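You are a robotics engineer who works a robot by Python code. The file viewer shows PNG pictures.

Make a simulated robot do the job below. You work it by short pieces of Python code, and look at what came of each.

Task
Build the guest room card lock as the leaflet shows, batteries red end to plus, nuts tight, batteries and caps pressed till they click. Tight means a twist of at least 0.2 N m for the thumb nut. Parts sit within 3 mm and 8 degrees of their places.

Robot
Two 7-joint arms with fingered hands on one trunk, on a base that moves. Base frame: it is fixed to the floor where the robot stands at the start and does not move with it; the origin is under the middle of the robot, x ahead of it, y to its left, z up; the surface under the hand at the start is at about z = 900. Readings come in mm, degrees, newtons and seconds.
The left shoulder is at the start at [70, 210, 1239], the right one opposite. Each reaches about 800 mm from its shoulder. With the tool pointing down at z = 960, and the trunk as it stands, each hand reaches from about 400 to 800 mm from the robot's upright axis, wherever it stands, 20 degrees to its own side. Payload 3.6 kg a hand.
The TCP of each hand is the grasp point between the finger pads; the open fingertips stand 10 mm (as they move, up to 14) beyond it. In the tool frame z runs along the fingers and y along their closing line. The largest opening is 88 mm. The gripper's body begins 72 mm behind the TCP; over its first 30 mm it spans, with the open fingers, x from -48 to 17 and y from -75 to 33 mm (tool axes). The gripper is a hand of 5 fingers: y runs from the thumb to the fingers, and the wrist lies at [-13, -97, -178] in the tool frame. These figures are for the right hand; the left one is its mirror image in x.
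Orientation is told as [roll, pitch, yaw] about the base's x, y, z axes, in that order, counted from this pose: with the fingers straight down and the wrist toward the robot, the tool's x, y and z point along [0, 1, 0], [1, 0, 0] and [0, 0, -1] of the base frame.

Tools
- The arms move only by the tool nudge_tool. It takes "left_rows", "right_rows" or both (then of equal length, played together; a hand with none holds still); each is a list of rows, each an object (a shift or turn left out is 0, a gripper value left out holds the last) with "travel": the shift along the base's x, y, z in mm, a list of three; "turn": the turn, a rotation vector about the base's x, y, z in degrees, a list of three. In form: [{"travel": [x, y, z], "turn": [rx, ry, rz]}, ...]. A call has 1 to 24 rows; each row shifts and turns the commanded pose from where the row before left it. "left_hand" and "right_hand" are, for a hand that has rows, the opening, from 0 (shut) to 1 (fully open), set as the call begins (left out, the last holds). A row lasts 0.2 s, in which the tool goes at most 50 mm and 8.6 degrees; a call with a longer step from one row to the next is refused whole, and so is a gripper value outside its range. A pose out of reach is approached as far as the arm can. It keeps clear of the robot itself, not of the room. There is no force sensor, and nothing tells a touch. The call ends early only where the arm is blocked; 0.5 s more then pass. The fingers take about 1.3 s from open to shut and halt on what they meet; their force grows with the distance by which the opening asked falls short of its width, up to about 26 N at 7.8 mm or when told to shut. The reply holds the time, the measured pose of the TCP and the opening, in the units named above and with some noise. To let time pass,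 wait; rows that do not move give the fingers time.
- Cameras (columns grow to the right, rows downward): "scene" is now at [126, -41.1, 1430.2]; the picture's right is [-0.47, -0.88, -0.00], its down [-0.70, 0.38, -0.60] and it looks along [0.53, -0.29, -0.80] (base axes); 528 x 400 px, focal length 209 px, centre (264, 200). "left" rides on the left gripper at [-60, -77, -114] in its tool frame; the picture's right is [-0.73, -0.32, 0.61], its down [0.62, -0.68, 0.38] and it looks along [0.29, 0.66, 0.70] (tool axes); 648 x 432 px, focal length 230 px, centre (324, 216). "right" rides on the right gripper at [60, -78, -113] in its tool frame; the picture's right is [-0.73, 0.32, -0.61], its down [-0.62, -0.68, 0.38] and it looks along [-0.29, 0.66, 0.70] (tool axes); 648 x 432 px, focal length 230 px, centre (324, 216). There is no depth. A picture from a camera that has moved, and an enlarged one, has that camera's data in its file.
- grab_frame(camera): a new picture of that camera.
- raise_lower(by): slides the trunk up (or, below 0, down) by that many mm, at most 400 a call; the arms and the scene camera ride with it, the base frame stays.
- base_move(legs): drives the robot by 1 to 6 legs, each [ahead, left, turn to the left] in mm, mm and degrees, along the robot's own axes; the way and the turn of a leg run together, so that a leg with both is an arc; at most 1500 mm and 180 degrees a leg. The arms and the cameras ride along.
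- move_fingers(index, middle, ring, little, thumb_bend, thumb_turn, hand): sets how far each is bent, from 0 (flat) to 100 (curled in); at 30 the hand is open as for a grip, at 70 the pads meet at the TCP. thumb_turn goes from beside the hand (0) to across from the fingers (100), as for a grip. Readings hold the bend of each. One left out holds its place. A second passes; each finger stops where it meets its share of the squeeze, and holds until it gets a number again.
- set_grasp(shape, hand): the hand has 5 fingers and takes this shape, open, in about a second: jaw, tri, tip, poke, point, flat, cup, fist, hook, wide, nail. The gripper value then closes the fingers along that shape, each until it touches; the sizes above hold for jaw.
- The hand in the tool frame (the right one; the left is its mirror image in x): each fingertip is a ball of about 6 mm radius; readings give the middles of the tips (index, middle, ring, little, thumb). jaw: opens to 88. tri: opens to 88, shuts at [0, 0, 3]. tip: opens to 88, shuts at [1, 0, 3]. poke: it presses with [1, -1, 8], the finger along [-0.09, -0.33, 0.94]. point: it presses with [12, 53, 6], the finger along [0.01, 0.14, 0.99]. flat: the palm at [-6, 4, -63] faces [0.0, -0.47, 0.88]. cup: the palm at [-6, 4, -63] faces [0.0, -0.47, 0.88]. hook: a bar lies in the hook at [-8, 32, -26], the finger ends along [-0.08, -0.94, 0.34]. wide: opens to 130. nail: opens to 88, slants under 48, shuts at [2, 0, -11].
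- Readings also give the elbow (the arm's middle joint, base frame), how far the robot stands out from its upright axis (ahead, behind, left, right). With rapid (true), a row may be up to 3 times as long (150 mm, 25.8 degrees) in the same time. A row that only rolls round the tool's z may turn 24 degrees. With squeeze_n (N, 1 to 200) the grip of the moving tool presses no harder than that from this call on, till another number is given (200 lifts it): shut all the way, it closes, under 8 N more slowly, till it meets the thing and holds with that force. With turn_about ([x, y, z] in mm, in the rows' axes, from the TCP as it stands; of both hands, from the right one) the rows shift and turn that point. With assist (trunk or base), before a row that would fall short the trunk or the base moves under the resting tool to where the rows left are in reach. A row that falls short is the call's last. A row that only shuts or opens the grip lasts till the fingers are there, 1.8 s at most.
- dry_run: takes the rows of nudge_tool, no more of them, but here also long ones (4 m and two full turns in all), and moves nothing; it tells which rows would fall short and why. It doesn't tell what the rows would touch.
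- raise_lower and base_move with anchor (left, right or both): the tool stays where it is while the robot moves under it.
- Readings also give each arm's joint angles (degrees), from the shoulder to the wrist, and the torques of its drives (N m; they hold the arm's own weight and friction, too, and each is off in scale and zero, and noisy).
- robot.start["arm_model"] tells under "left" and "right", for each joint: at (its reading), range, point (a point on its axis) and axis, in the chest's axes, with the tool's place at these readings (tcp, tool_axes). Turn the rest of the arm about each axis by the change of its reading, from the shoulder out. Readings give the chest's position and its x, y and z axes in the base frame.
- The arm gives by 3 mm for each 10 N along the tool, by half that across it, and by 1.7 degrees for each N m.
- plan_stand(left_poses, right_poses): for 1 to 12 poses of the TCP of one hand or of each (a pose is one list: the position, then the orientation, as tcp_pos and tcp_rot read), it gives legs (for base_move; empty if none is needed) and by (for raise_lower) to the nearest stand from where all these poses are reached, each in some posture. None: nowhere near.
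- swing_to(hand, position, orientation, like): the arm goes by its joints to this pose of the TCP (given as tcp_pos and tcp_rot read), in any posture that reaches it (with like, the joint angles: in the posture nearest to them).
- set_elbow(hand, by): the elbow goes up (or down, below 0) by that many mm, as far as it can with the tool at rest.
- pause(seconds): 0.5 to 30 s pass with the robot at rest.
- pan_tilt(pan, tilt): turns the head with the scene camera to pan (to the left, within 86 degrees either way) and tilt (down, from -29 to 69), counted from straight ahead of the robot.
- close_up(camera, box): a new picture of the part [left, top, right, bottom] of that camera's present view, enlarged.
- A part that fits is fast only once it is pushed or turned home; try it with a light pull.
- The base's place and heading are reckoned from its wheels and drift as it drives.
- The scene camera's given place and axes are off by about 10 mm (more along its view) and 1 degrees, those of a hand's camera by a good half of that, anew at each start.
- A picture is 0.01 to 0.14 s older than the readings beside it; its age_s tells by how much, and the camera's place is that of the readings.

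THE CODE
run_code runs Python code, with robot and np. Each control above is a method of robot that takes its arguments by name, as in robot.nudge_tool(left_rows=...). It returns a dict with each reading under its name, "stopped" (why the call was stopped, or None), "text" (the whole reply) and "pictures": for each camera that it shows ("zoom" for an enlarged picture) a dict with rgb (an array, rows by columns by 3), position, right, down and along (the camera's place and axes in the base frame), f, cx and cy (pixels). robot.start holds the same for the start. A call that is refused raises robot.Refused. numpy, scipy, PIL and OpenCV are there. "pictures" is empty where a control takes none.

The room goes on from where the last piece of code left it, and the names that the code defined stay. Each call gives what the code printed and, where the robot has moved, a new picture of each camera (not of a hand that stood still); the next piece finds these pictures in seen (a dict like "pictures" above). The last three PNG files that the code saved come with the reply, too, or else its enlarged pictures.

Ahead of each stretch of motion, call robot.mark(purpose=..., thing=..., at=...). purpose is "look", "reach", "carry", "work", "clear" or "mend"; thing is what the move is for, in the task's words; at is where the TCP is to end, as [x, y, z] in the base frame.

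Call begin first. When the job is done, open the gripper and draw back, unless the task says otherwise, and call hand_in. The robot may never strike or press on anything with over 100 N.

Request:
begin()

```text
The code runs in /workdir/runs/start0.
clock: 0.0
left_tcp_pos: [409.0, 39.8, 1146.0]
left_tcp_rot: [-0.1, 0.0, 0.2]
left_gripper_width: 87.6
left_shape: jaw
left_bend: [30.0, 30.0, 30.0, 30.0, 30.0, 97.0]
left_fingertips: [[-5.5, 48.1, 1.8], [8.8, 50.2, 3.7], [22.4, 50.6, -0.1], [36.2, 48.3, -16.9], [-0.2, -49.1, 0.9]]
left_joint angles: [129.6, 28.4, -109.1, 131.4, 79.6, -75.2, 104.1]
left_joint torques: [10.9, -0.45, 3.88, -2.29, -0.46, -0.14, -0.06]
left_elbow: [296.0, 332.6, 1412.9]
right_tcp_pos: [357.6, -332.3, 1209.6]
right_tcp_rot: [-0.1, 0.1, 0.0]
right_gripper_width: 87.9
right_shape: jaw
right_bend: [30.0, 30.0, 30.0, 30.0, 30.0, 97.0]
right_fingertips: [[4.9, 48.8, 2.4], [-8.3, 49.8, 3.1], [-23.0, 50.0, -0.1], [-37.1, 47.5, -15.7], [0.6, -50.1, 0.6]]
right_joint angles: [47.0, 109.2, -18.2, 136.8, -82.1, 71.2, -139.3]
right_joint torques: [3.4, 8.65, 3.34, -3.81, -0.31, -0.5, -0.01]
right_elbow: [22.0, -501.9, 1322.1]
trunk travel left (down, up): [-775.0, 165.0]
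robot x, y, heading: [-0.2, 0.9, 0.2]
stands out: [473.0, 267.0, 398.0, 580.0]
chest position: [3.2, -1.0, 1238.3]
chest axes: [[1.0, 0.0, -0.0017], [0.0, 1.0, 0.0011], [0.0017, -0.0011, 1.0]]
head pan, tilt: [-28.3, 52.7]
at 0 s; pictures: scene, right, left
```

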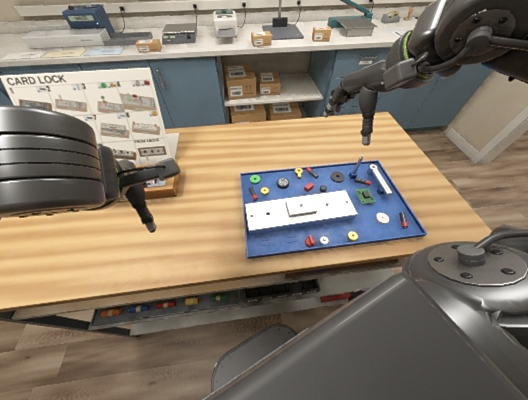

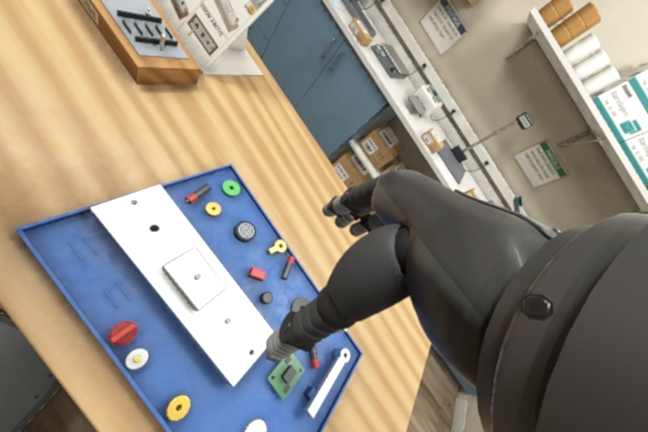

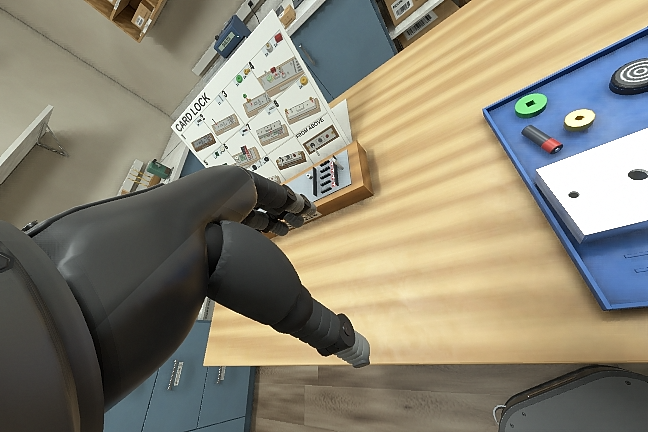

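```python
from PIL import Image
print(robot.start.keys())
print(robot.start['arm_model'])
def sv(p,name):
    Image.fromarray(np.asarray(p['rgb']).astype(np.uint8)).save(name)
r=robot.close_up(camera='scene',box=[0,60,180,200]); sv(r['pictures']['zoom'],'a.png')
print({k:v for k,v in r['pictures']['zoom'].items() if k!='rgb'}, r['pictures']['zoom']['rgb'].shape)
r=robot.close_up(camera='left',box=[160,0,380,200]); sv(r['pictures']['zoom'],'b.png')
r=robot.close_up(camera='scene',box=[230,140,440,270]); sv(r['pictures']['zoom'],'c.png')
```

```text
dict_keys(['stopped', 'text', 'clock', 'left_tcp_pos', 'left_tcp_rot', 'left_gripper_width', 'left_shape', 'left_bend', 'left_fingertips', 'left_joint angles', 'left_joint torques', 'left_elbow', 'right_tcp_pos', 'right_tcp_rot', 'right_gripper_width', 'right_shape', 'right_bend', 'right_fingertips', 'right_joint angles', 'right_joint torques', 'right_elbow', 'trunk travel left (down, up)', 'robot x, y, heading', 'stands out', 'chest position', 'chest axes', 'head pan, tilt', 'pictures', 'arm_model'])
{'left': {'at': [129.57, 28.41, -109.07, 131.43, 79.64, -75.2, 104.11], 'range': [[-66.0, 170.0], [-23.0, 147.0], [-147.0, 147.0], [2.0, 144.0], [-164.0, 164.0], [-81.0, 81.0], [-172.0, 172.0]], 'point': [[67.9, 143.7, 0.1], [67.9, 211.6, 0.0], [130.2, 255.4, 51.7], [291.8, 333.5, 173.2], [314.3, 240.5, 154.1], [307.9, 54.6, 86.0], [341.1, 54.6, 42.1]], 'axis': [[0.0, -1.0, 0.0011], [-0.6383, 0.0008, 0.7698], [-0.6771, -0.4763, -0.5609], [0.4836, 0.2865, -0.8271], [0.0321, 0.9385, 0.3438], [-0.7735, 0.2412, -0.5861], [-0.6038, 0.0007, 0.7971]], 'slides': [False, False, False, False, False, False, False], 'tcp': [405.2, 41.8, -91.6], 'tool_axes': [[-0.0017, 1.0, -0.0022], [1.0, 0.0017, 0.0025], [0.0025, -0.0022, -1.0]]}, 'right':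 {'at': [46.99, 109.17, -18.15, 136.75, -82.1, 71.24, -139.29], 'range': [[-66.0, 170.0], [-23.0, 147.0], [-147.0, 147.0], [2.0, 144.0], [-164.0, 164.0], [-81.0, 81.0], [-172.0, 172.0]], 'point': [[67.9, -141.0, 0.4], [67.9, -209.0, 0.5], [45.8, -295.9, 21.1], [19.3, -501.6, 83.8], [104.2, -465.0, 115.2], [255.9, -342.6, 150.0], [289.1, -342.7, 106.2]], 'axis': [[0.0, -1.0, 0.0011], [-0.6809, -0.0008, -0.7324], [-0.2404, -0.9443, 0.2246], [-0.4452, 0.3129, 0.839], [0.7661, 0.6181, 0.176], [-0.5203, 0.7573, -0.3947], [0.6036, -0.0008, -0.7973]], 'slides': [False, False, False, False, False, False, False], 'tcp': [353.1, -330.2, -27.6], 'tool_axes': [[-0.0004, 1.0, -0.0013], [1.0, 0.0004, 0.0022], [0.0022, -0.0013, -1.0]]}}
{'position': array([ 126. ,  -41.1, 1430.2]), 'right': array([-4.735e-01, -8.808e-01, -1.000e-04]), 'down': array([-0.7016,  0.3773, -0.6045]), 'along': array([ 0.5325, -0.2861, -0.7966]), 'f': 596.6, 'cx': 754.3, 'cy': 400.0, 'age_s': 0.081} (400, 528, 3)
at 0 s; pictures: a.png, b.png, c.png
```

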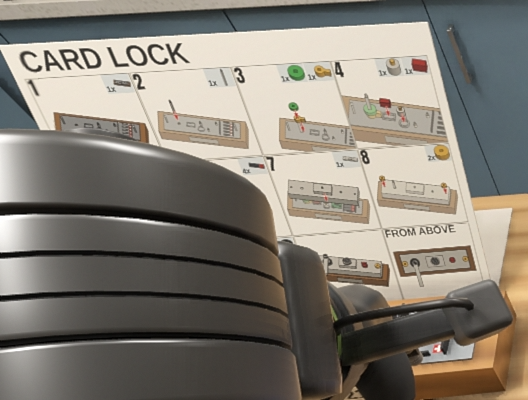

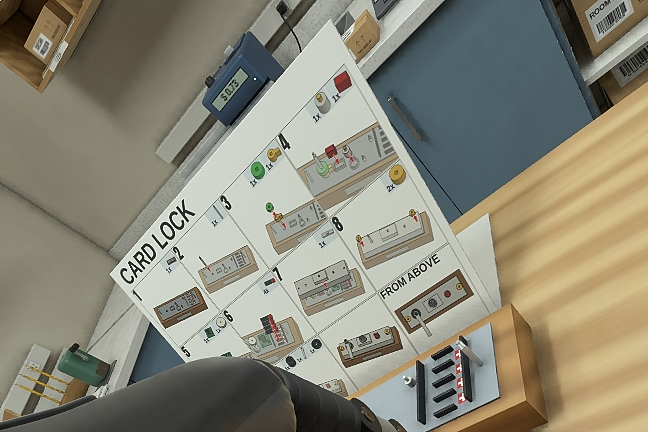

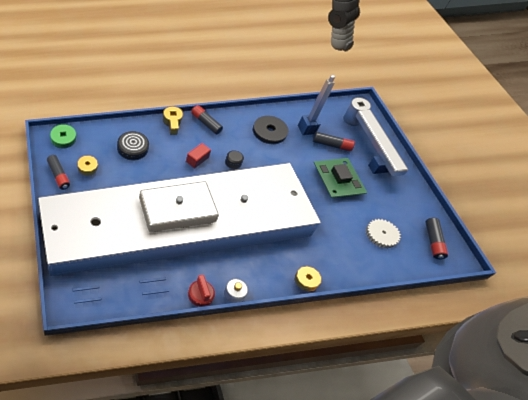

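```python
import cv2
def zoom(cam,box,name=None,rot=0,scale=1.5):
    r=robot.close_up(camera=cam,box=box); p=r['pictures']['zoom']
    if name:
        im=Image.fromarray(np.asarray(p['rgb']).astype(np.uint8))
        im=im.resize((int(im.width*scale),int(im.height*scale)),Image.LANCZOS)
        if rot: im=im.rotate(rot,Image.BICUBIC,expand=True)
        im.save(name)
    return p
zoom('left',[170,80,278,152],'a.png',-35,1.8)
zoom('left',[225,20,333,92],'b.png',-35,1.8)
zoom('left',[240,85,348,157],'c.png',-35,1.8)
```

```text
at 0 s; pictures: a.png, b.png, c.png
```

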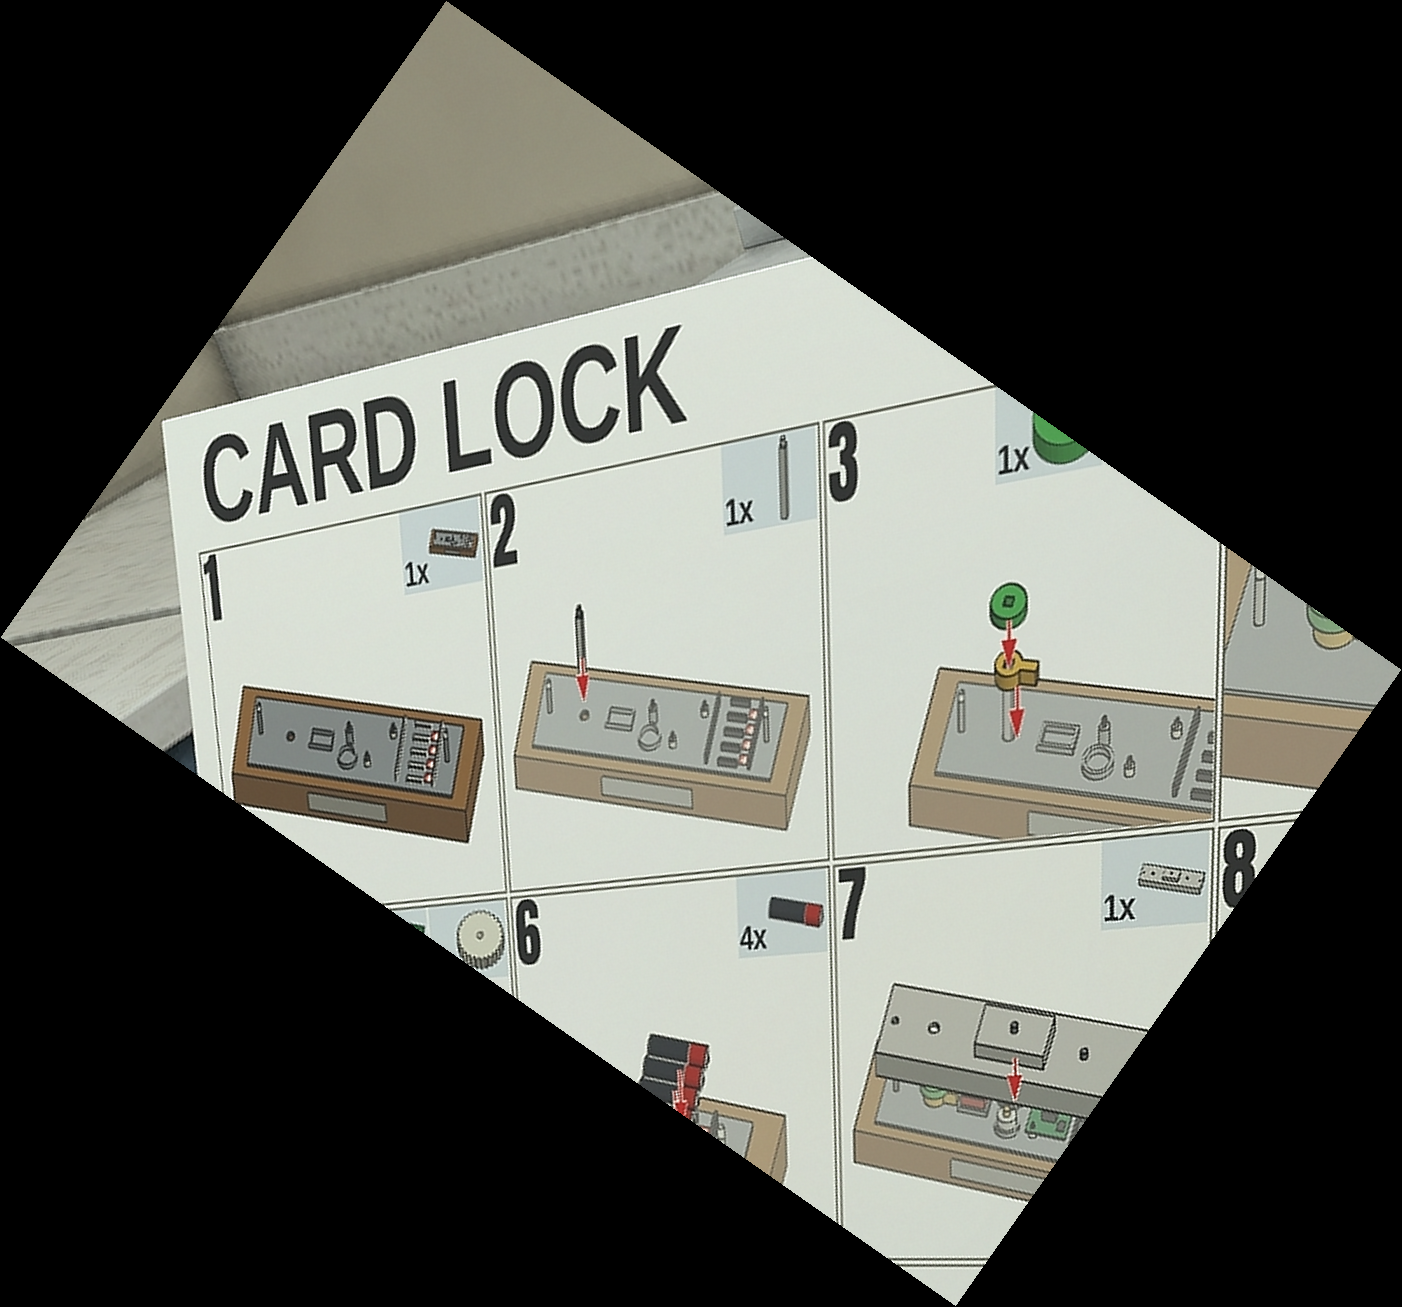

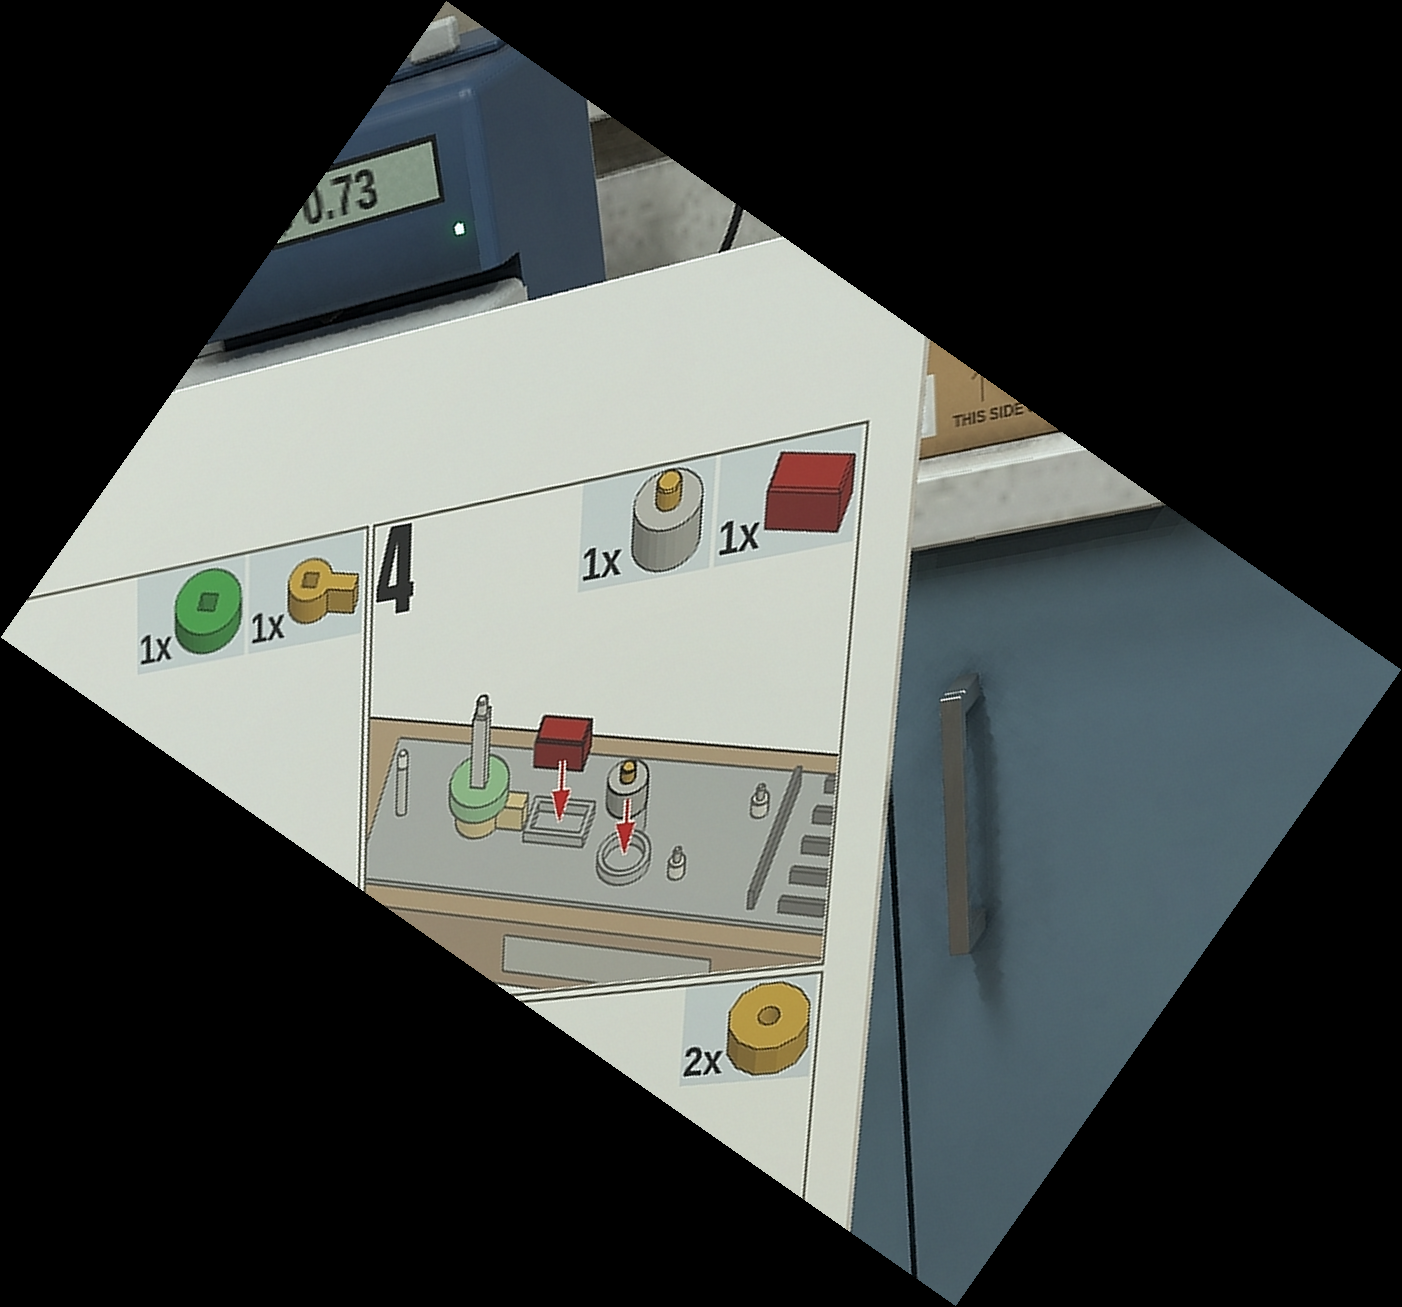

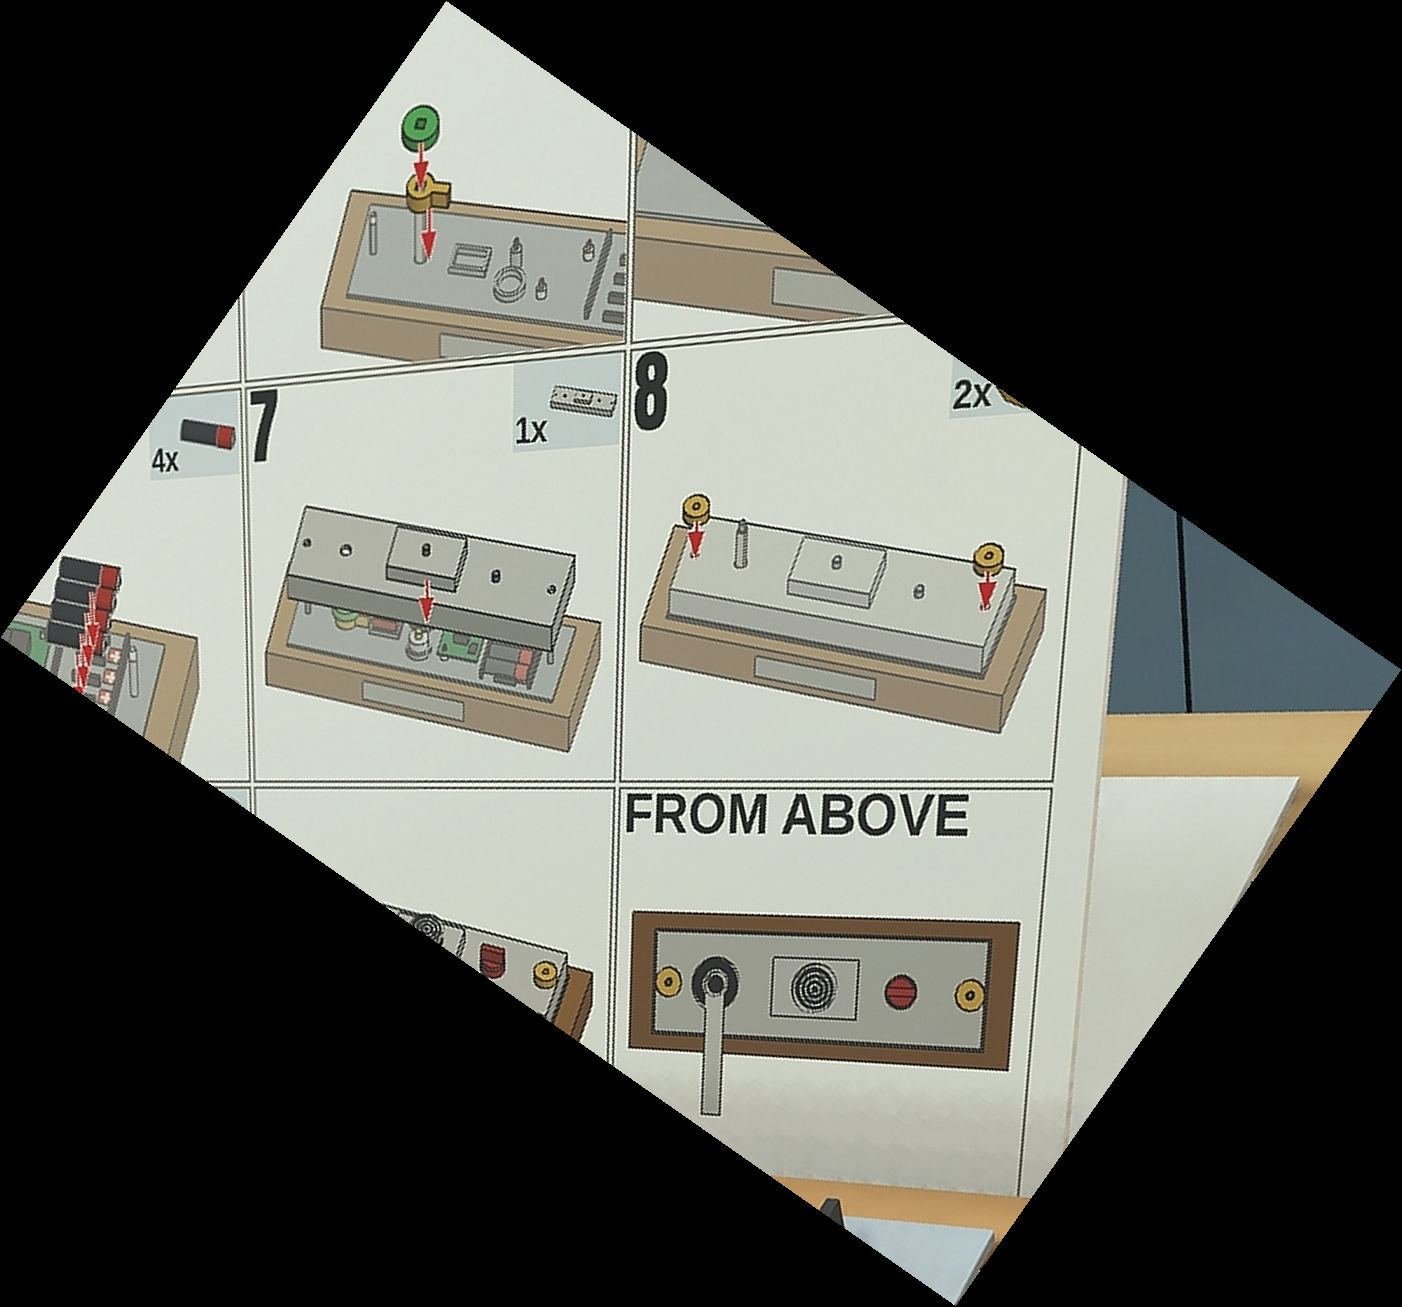

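```python
zoom('left',[185,115,293,187],'a.png',-35,1.4)
zoom('left',[240,130,348,202],'b.png',-35,1.4)
zoom('right',[60,0,220,107],'c.png',0,1.4)
```

```text
at 0 s; pictures: a.png, b.png, c.png
```

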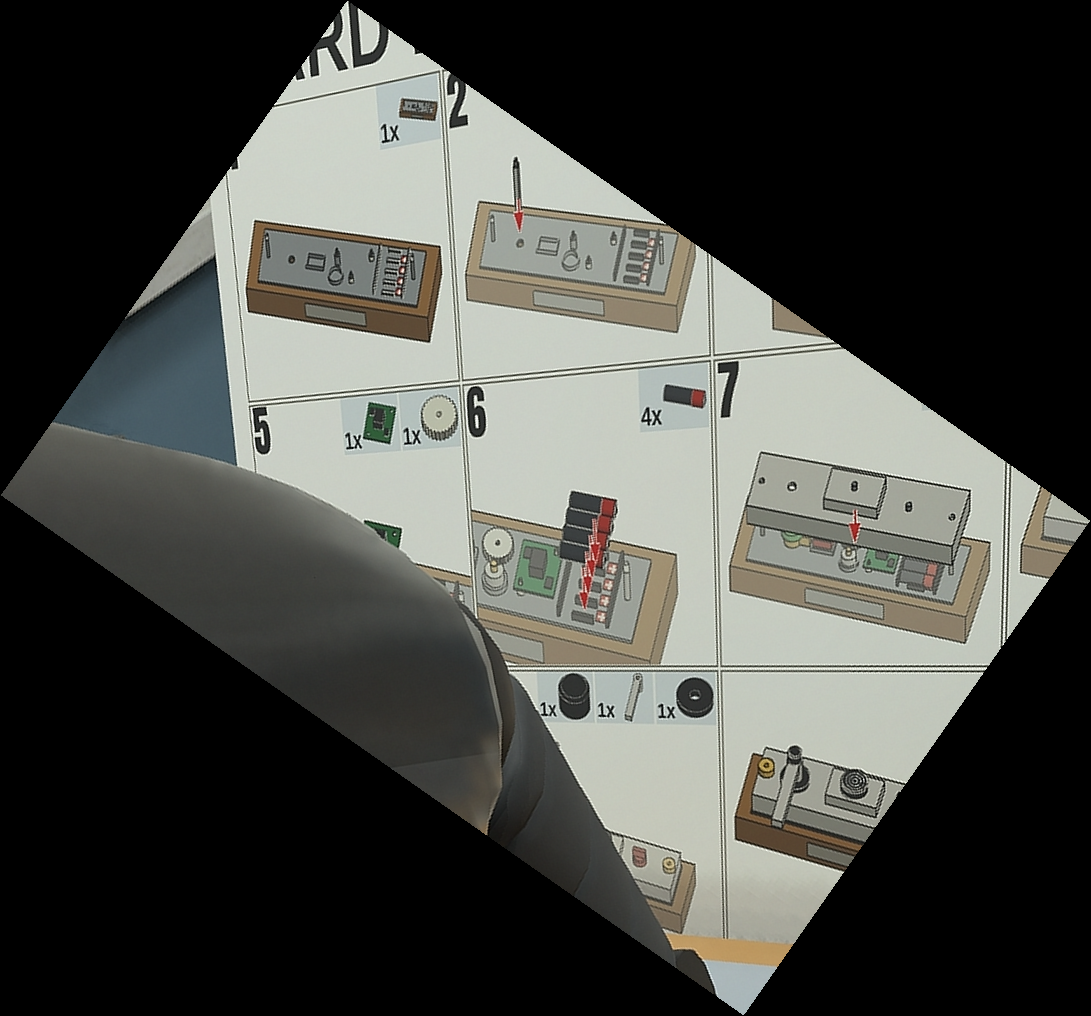

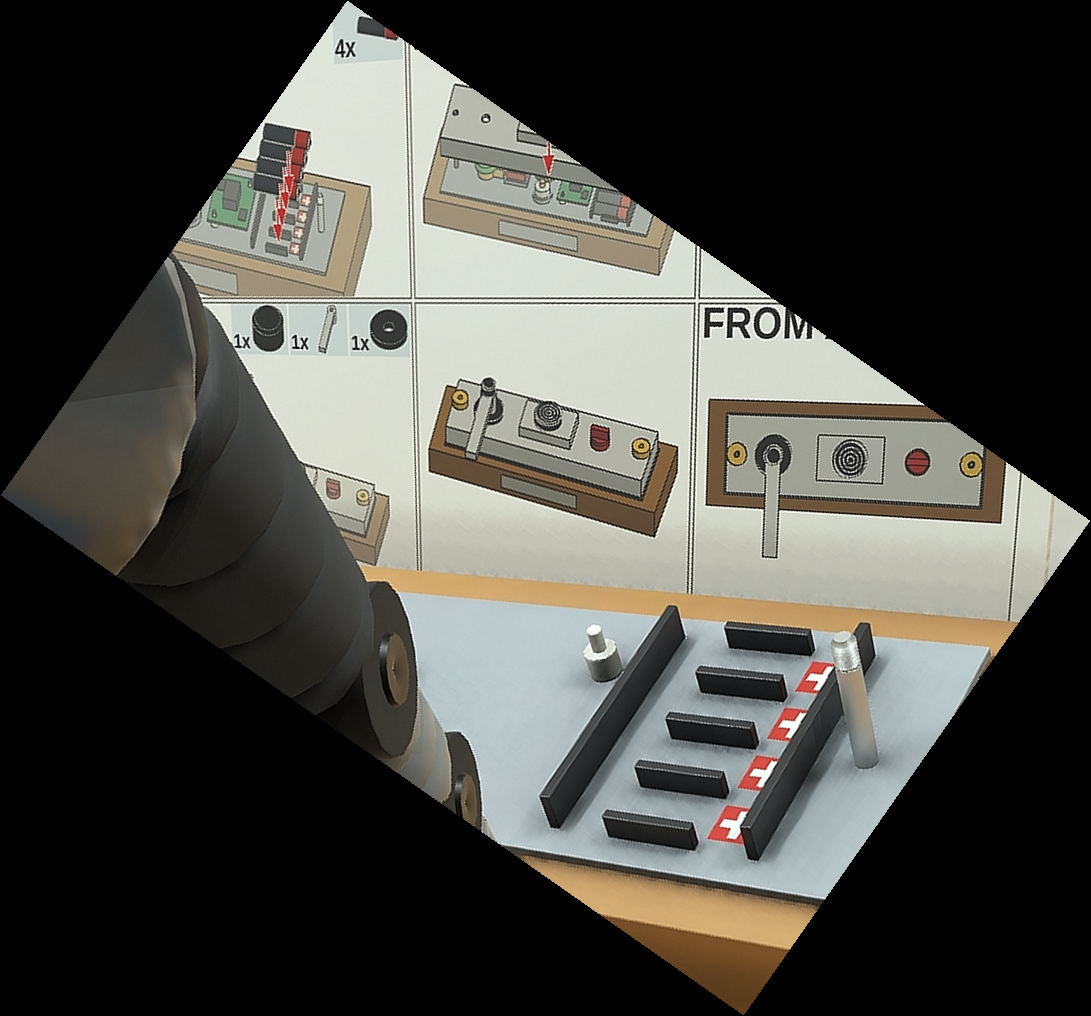

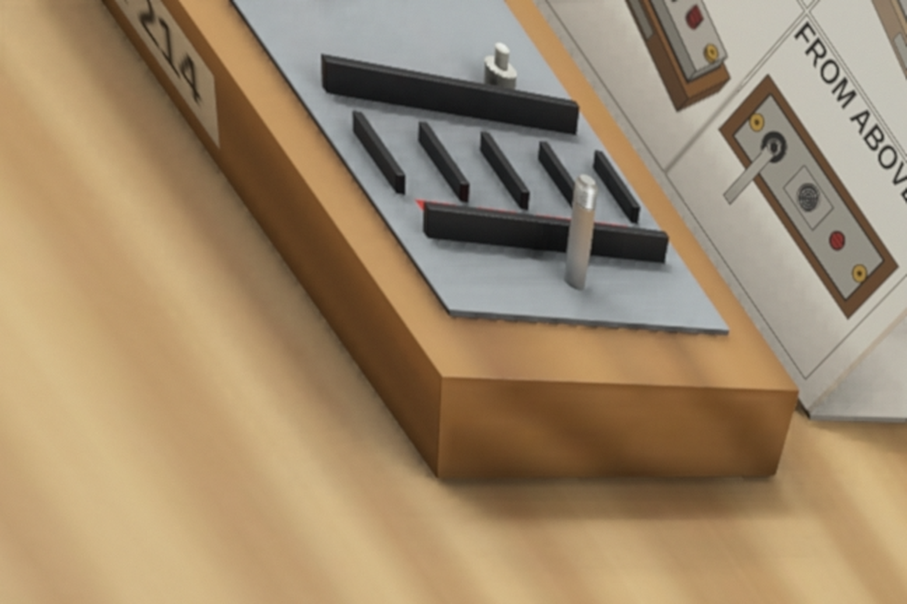

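```python
from scipy.spatial.transform import Rotation as Rot
def ray(p,u,v):
    d=np.array(p['along'])+np.array(p['right'])*(u-p['cx'])/p['f']+np.array(p['down'])*(v-p['cy'])/p['f']
    return np.array(p['position'],float),d/np.linalg.norm(d)
def onz(p,u,v,z):
    o,d=ray(p,u,v); return o+d*(z-o[2])/d[2]
def proj(p,X):
    X=np.asarray(X,float)-np.array(p['position'])
    z=X@np.array(p['along']); return np.stack([p['cx']+p['f']*(X@np.array(p['right']))/z,p['cy']+p['f']*(X@np.array(p['down']))/z],-1)
def tri(obs):
    A=np.zeros((3,3));b=np.zeros(3)
    rs=[ray(*o) for o in obs]
    for o,d in rs:
        M=np.eye(3)-np.outer(d,d);A+=M;b+=M@o
    X=np.linalg.solve(A,b)
    return X,[round(float(np.linalg.norm(np.cross(X-o,d))),2) for o,d in rs]
def ortho(p,x0,x1,y0,y1,z,s=1.0,grid=50):
    # up = +x, left=+y
    H=int((x1-x0)*s);W=int((y1-y0)*s)
    xs=x1-(np.arange(H)+.5)/s; ys=y1-(np.arange(W)+.5)/s
    X=np.stack(np.broadcast_arrays(xs[:,None],ys[None,:],z),-1)
    uv=proj(p,X).astype(np.float32)-0.5
    im=cv2.remap(np.asarray(p['rgb']).astype(np.uint8),uv[...,0],uv[...,1],cv2.INTER_CUBIC)
    im=np.ascontiguousarray(im)
    if grid:
        ov=im.copy()
        for x in np.arange(np.ceil(x0/grid)*grid,x1,grid):
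            r=int((x1-x)*s);cv2.line(ov,(0,r),(W,r),(255,0,255),1);cv2.putText(im,'%d'%x,(2,r-2),0,0.4,(255,0,255),1);cv2.putText(ov,'%d'%x,(2,r-2),0,0.4,(255,0,255),1)
        for y in np.arange(np.ceil(y0/grid)*grid,y1,grid):
            c=int((y1-y)*s);cv2.line(ov,(c,0),(c,H),(255,0,255),1);cv2.putText(im,'%d'%y,(c+2,12),0,0.4,(255,0,255),1);cv2.putText(ov,'%d'%y,(c+2,12),0,0.4,(255,0,255),1)
        im=cv2.addWeighted(im,0.65,ov,0.35,0)
    return im
S0=robot.start['pictures']
Image.fromarray(ortho(S0['scene'],100,1000,-800,700,900,0.8,100)).save('a.png')
Image.fromarray(ortho(S0['left'],100,1000,-800,700,900,0.8,100)).save('b.png')
Image.fromarray(ortho(S0['right'],100,1000,-800,700,900,0.8,100)).save('c.png')
```

```text
at 0 s; pictures: a.png, b.png, c.png
```

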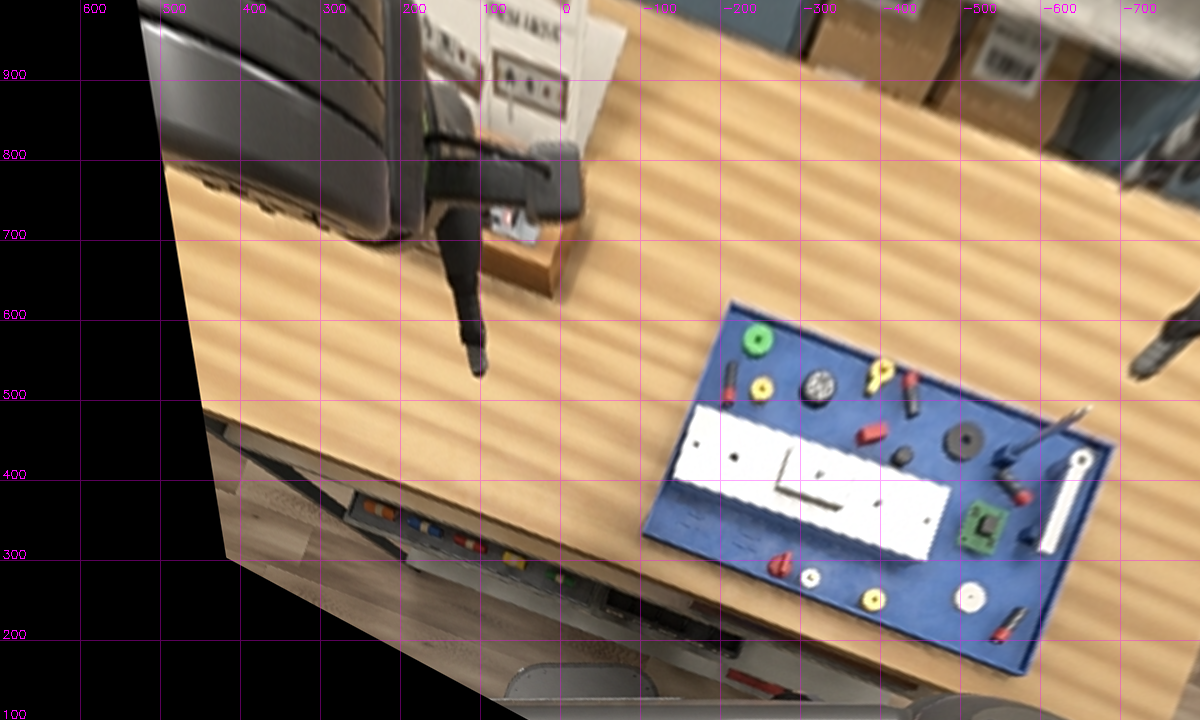

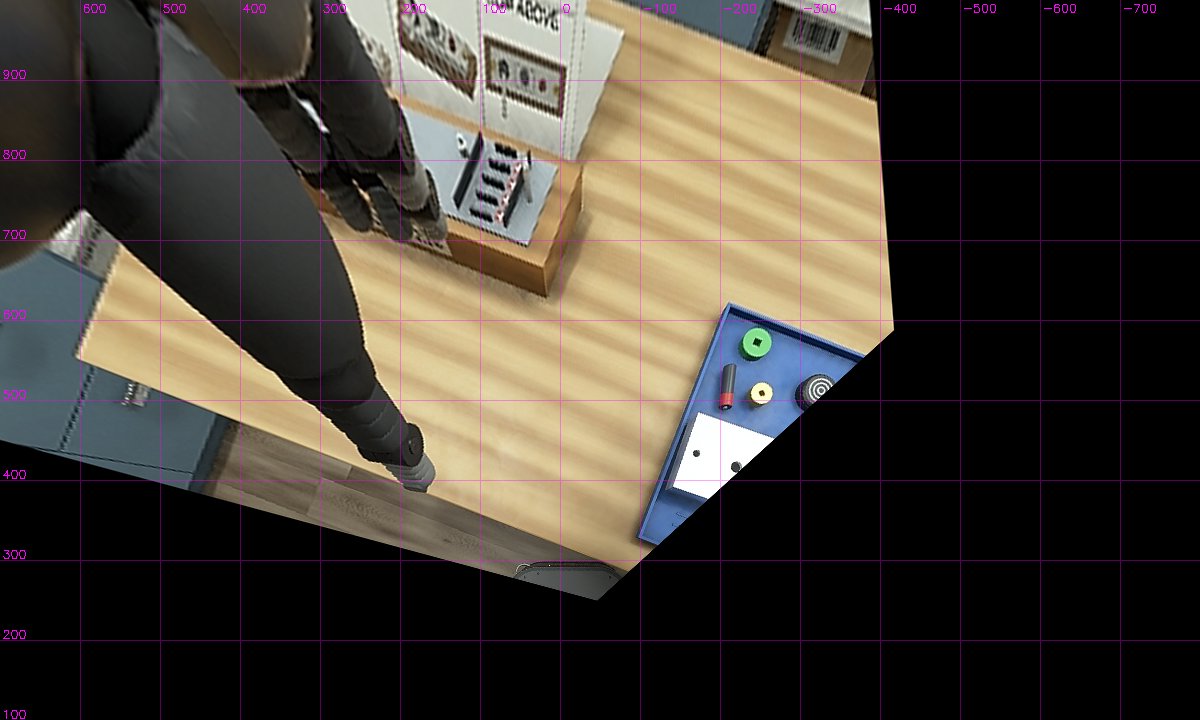

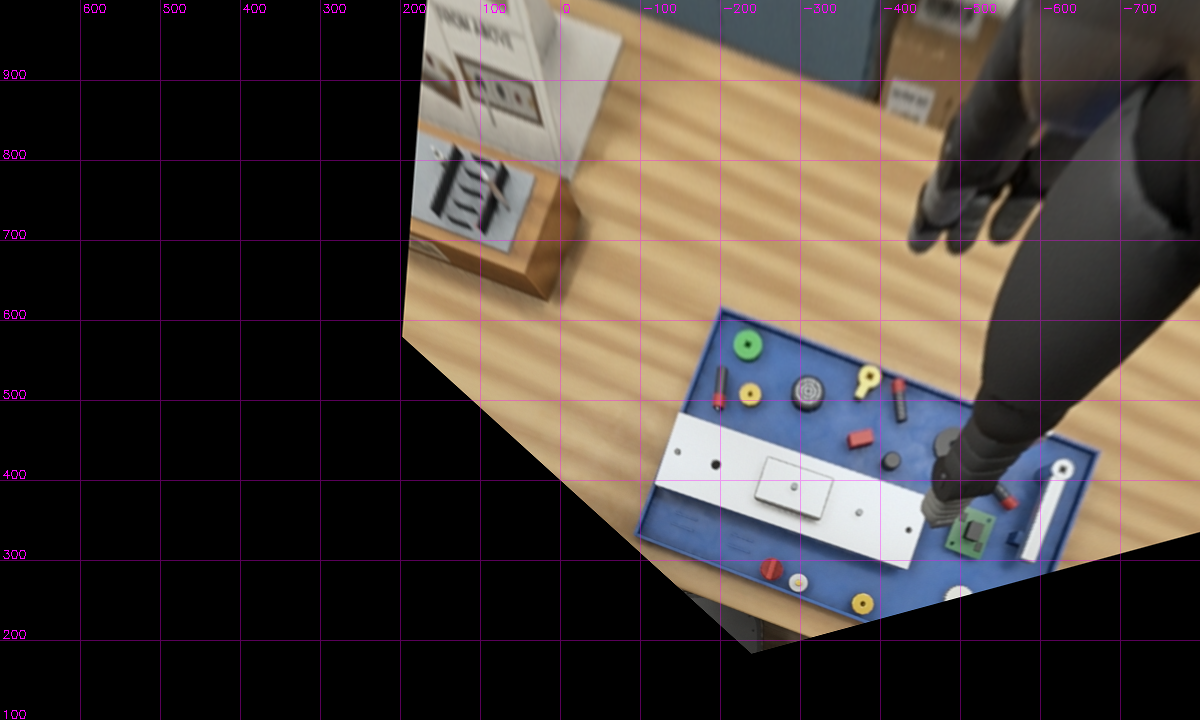

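```python
import time
zoom('scene',[0,250,330,400],'a.png',0,1.5)
Z1=zoom('right',[150,150,366,294],'b.png',0,1.5)
Z2=zoom('right',[190,288,406,432],'c.png',0,1.5)
```

```text
at 0 s; pictures: a.png, b.png, c.png
```

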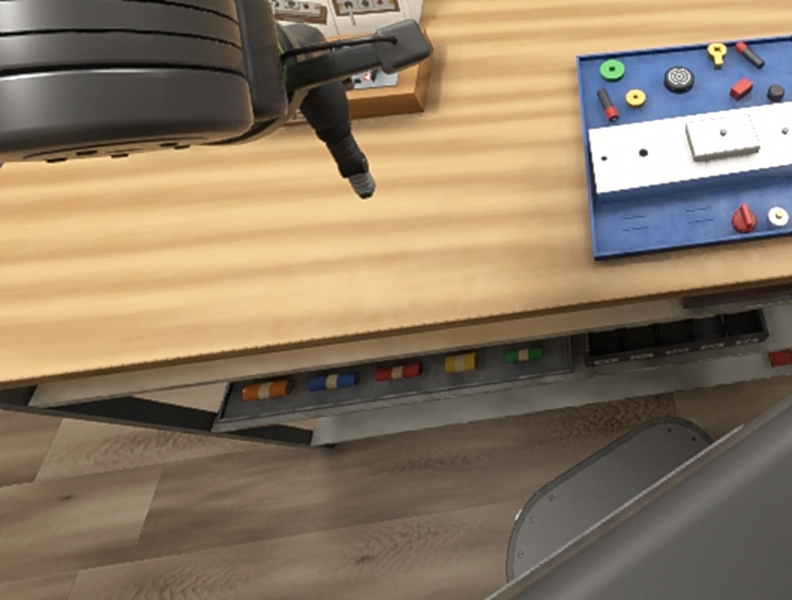

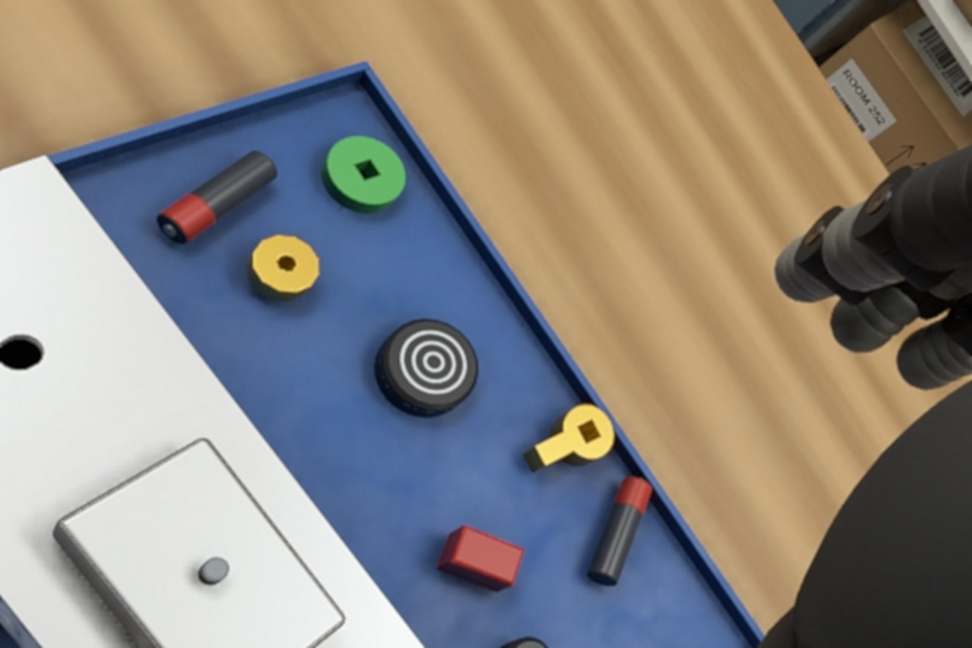

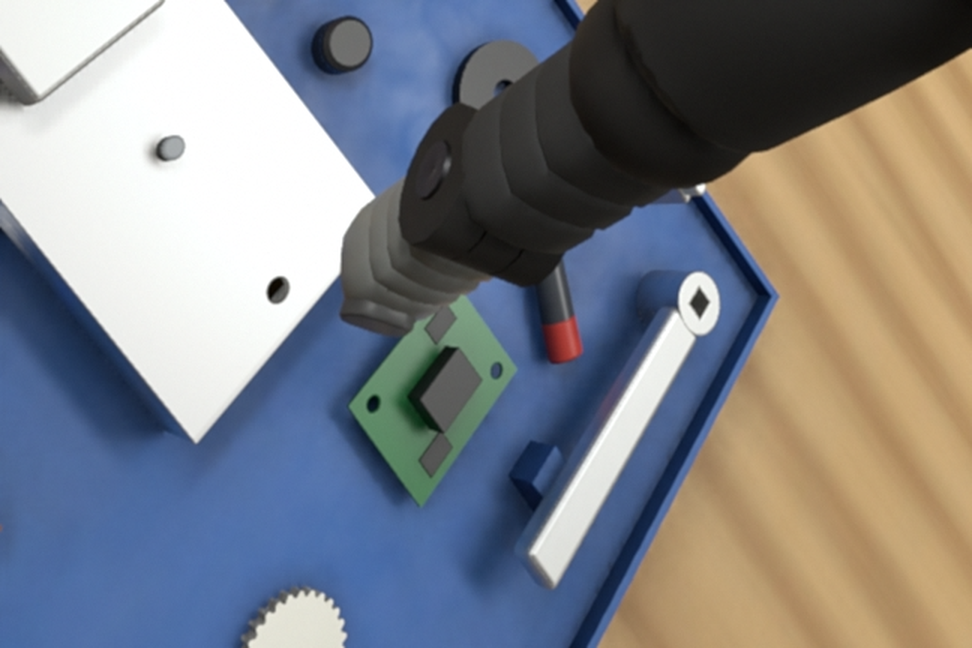

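```python
Za=zoom('scene',[0,250,330,400])
for nm,(u,v),zs in [('foot',(330,448),[0]),('shelf l',(312,444),[100,150,200,250]),('shelf r',(790,380),[100,150,200,250]),('base f1',(665,418),[150,250,350]),('base f2',(530,500),[150,250,350]),('edge1',(0,383),[900]),('edge2',(790,273),[900]),('mid l',(213,428),[500,600,700]),('mid r',(770,340),[500,600,700])]:
    for z in zs:
        X=onz(Za,u/1.5,v/1.5,z); print(nm,X.round(0),'u=%.0f v=%.0f'%(X[0]*.933-X[1]*.36,X[0]*.36+X[1]*.933))
zoom('left',[450,330,648,432],'a.png',0,1.2)
print(tri([(Za,665/1.5,418/1.5),(S0['left'],600,366)]))
```

```text
foot [558. 552.   0.] u=322 v=716
shelf l [555. 545. 100.] u=321 v=708
shelf l [539. 523. 150.] u=314 v=682
shelf l [523. 501. 200.] u=307 v=655
shelf l [506. 479. 250.] u=300 v=629
shelf r [ 151. -479.  100.] u=313 v=-392
shelf r [ 150. -462.  150.] u=306 v=-377
shelf r [ 149. -446.  200.] u=299 v=-362
shelf r [ 148. -429.  250.] u=293 v=-347
base f1 [ 221. -171.  150.] u=267 v=-80
base f1 [ 213. -160.  250.] u=257 v=-73
base f1 [ 206. -150.  350.] u=246 v=-66
base f2 [226. 145. 150.] u=159 v=216
base f2 [219. 130. 250.] u=157 v=200
base f2 [211. 116. 350.] u=155 v=184
edge1 [489. 447. 900.] u=295 v=593
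edge2 [ 218. -282.  900.] u=305 v=-185
mid l [523. 504. 500.] u=307 v=659
mid l [480. 446. 600.] u=288 v=589
mid l [438. 387. 700.] u=269 v=519
mid r [ 210. -357.  500.] u=324 v=-257
mid r [ 201. -323.  600.] u=303 v=-229
mid r [ 192. -289.  700.] u=283 v=-200
(array([ 217.78914791, -148.6019909 ,  185.93873818]), [18.26, 18.26])
at 0 s; pictures: a.png
```

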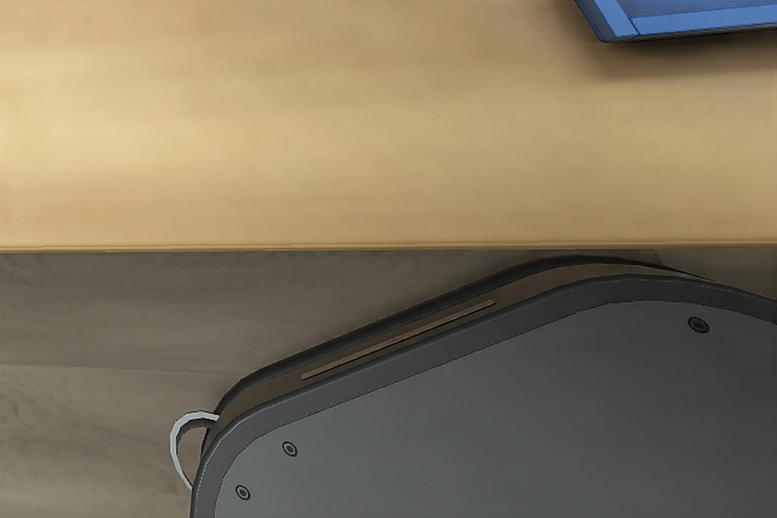

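```python
t=time.time()
for i in range(5):
    r=robot.grab_frame(camera='right'); p=r['pictures']['right']
    print(p['position'],p['along'],p['right'],p['f'],r.get('right_tcp_pos'),r.get('right_tcp_rot'),r.get('clock'))
print(time.time()-t); print(r['text']); print(r.keys())
print(S0['right']['position'],S0['right']['along'])
print([m for m in dir(robot) if not m.startswith('_')])
r=robot.dry_run(right_rows=[{'travel':[100,0,-200]}]); print(r['text']); print(r.keys())
```

```text
[ 281.  -273.  1323.5] [ 0.6555 -0.2881 -0.6981] [ 0.3246 -0.7271  0.6049] 229.8 None None None
[ 281.  -273.  1323.5] [ 0.6555 -0.2881 -0.6981] [ 0.3246 -0.7271  0.6049] 229.8 None None None
[ 281.  -273.  1323.5] [ 0.6555 -0.2881 -0.6981] [ 0.3246 -0.7271  0.6049] 229.8 None None None
[ 281.  -273.  1323.5] [ 0.6555 -0.2881 -0.6981] [ 0.3246 -0.7271  0.6049] 229.8 None None None
[ 281.  -273.  1323.5] [ 0.6555 -0.2881 -0.6981] [ 0.3246 -0.7271  0.6049] 229.8 None None None
2.4816033840179443
taken
dict_keys(['stopped', 'text', 'taken', 'pictures'])
[ 281.  -273.  1323.5] [ 0.6555 -0.2881 -0.6981]
['Refused', 'start']
every row is in reach
right fingertips at the last pose, as now bent (base frame): [[505.0, -327.0, 1008.0], [506.0, -341.0, 1007.0], [506.0, -355.0, 1010.0], [504.0, -368.0, 1026.0], [406.0, -332.0, 1009.0]]
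dict_keys(['stopped', 'text', 'every row is in reach', 'right fingertips at the last pose, as now bent (base frame)', 'pictures'])
at 0 s; pictures: scene
```

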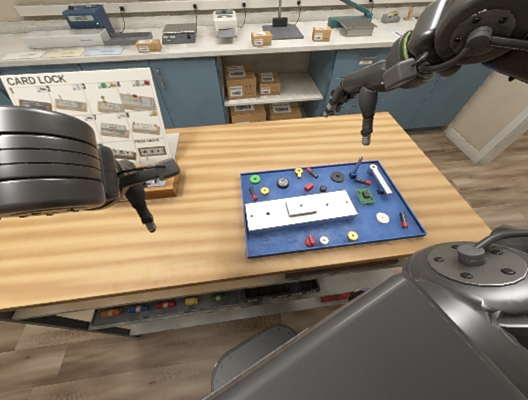

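```python
src=r'''
import numpy as np, cv2, time
from PIL import Image
from scipy.spatial.transform import Rotation as Rot, Slerp
from scipy.optimize import least_squares
np.set_printoptions(suppress=True,precision=2,linewidth=160)
R0=np.array([[0,1,0],[1,0,0],[0,0,-1.]]).T
def Rz(a): return Rot.from_euler('z',a,degrees=True).as_matrix()
def Rx(a): return Rot.from_euler('x',a,degrees=True).as_matrix()
def Ry(a): return Rot.from_euler('y',a,degrees=True).as_matrix()
def rpy2R(r): return Rot.from_euler('xyz',r,degrees=True).as_matrix()@R0
def R2rpy(R): return Rot.from_matrix(R@R0.T).as_euler('xyz',degrees=True)
def rv(R): return Rot.from_matrix(R).as_rotvec(degrees=True)
def RV(v): return Rot.from_rotvec(v,degrees=True).as_matrix()
def rod(a,th):
    K=np.array([[0,-a[2],a[1]],[a[2],0,-a[0]],[-a[1],a[0],0]]);return np.eye(3)+np.sin(th)*K+(1-np.cos(th))*K@K
AM=robot.start['arm_model']
def fk(h,q,full=False):
    m=AM[h];R=np.eye(3);t=np.zeros(3);P=[];A=[]
    for i in range(7):
        a=np.array(m['axis'][i]);a=a/np.linalg.norm(a);p=np.array(m['point'][i])
        P.append(R@p+t);A.append(R@a)
        Ri=rod(a,np.radians(q[i]-m['at'][i])); t=t+R@(p-Ri@p); R=R@Ri
    T=R@np.array(m['tcp'])+t; Rt=R@np.array(m['tool_axes']).T
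    return (T,Rt,np.array(P),np.array(A)) if full else (T,Rt)
def ik(h,p,R,q0,it=60,center=0.03):
    rg=np.array(AM[h]['range']);q=np.array(q0,float);mid=rg.mean(1);hw=(rg[:,1]-rg[:,0])/2
    for k in range(it):
        T,Rt,P,A=fk(h,q,True)
        e=np.r_[p-T,200*np.radians(rv(R@Rt.T))]
        J=np.r_[np.cross(A,T-P).T,200*A.T]
        Jp=J.T@np.linalg.inv(J@J.T+100*np.eye(6))
        x=(q-mid)/hw
        dq=np.degrees(Jp@e)+(np.eye(7)-np.linalg.pinv(J)@J)@(-x**5*center*300*(k<it-8))
        dq*=min(1,15/max(1e-6,abs(dq).max()))
        q=np.clip(q+dq,rg[:,0]+1,rg[:,1]-1)
    T,Rt=fk(h,q)
    return q,np.linalg.norm(p-T)+np.linalg.norm(rv(R@Rt.T)),np.minimum(q-rg[:,0],rg[:,1]-q).min()
'''
exec(src); open('lib0.py','w').write(src)
qR=np.array(robot.start['right_joint angles']);qL=np.array(robot.start['left_joint angles'])
for zc in (1239,):
  for pos in [(600,-80,960),(600,-200,960),(550,-300,915),(400,-250,915),(400,-450,915),(550,-450,915)]:
    out=[]
    q0,e,m=ik('right',np.array(pos)-[0,0,zc],R0,qR)
    res={}
    for sg in (1,-1):
        q=q0
        for yaw in range(0,181,15):
            q,e,m=ik('right',np.array(pos)-[0,0,zc],Rz(sg*yaw)@R0,q,30)
            if e>2: break
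            res[sg*yaw]=int(m)
    print(zc,pos,q0.round(0),[(k,res[k]) for k in sorted(res)])
```

```text
1239 (600, -80, 960) [ -65.  146.   49.   96. -123.   46.  -85.] []
1239 (600, -200, 960) [  83.   46.  -98.   95. -130.   56. -116.] [(-75, 1), (-60, 5), (-45, 8), (-30, 12), (-15, 18), (0, 26), (15, 36), (30, 9)]
1239 (550, -300, 915) [  62.   63.  -81.  101. -135.   51. -127.] [(-90, 1), (-75, 2), (-60, 4), (-45, 7), (-30, 13), (-15, 22), (0, 29), (15, 24)]
1239 (400, -250, 915) [  33.   74.  -63.  135. -155.   65. -109.] [(-15, 3), (0, 8), (15, 11), (30, 15)]
1239 (400, -450, 915) [  28.   98.  -64.  114. -129.   23. -134.] [(-60, 3), (-45, 16), (-30, 15), (-15, 19), (0, 30)]
1239 (550, -450, 915) [  61.   72.  -80.   84. -109.   36. -160.] [(-90, 2), (-75, 6), (-60, 11), (-45, 18), (-30, 28), (-15, 38), (0, 12)]
at 0 s; pictures: none, as the robot has not moved
```

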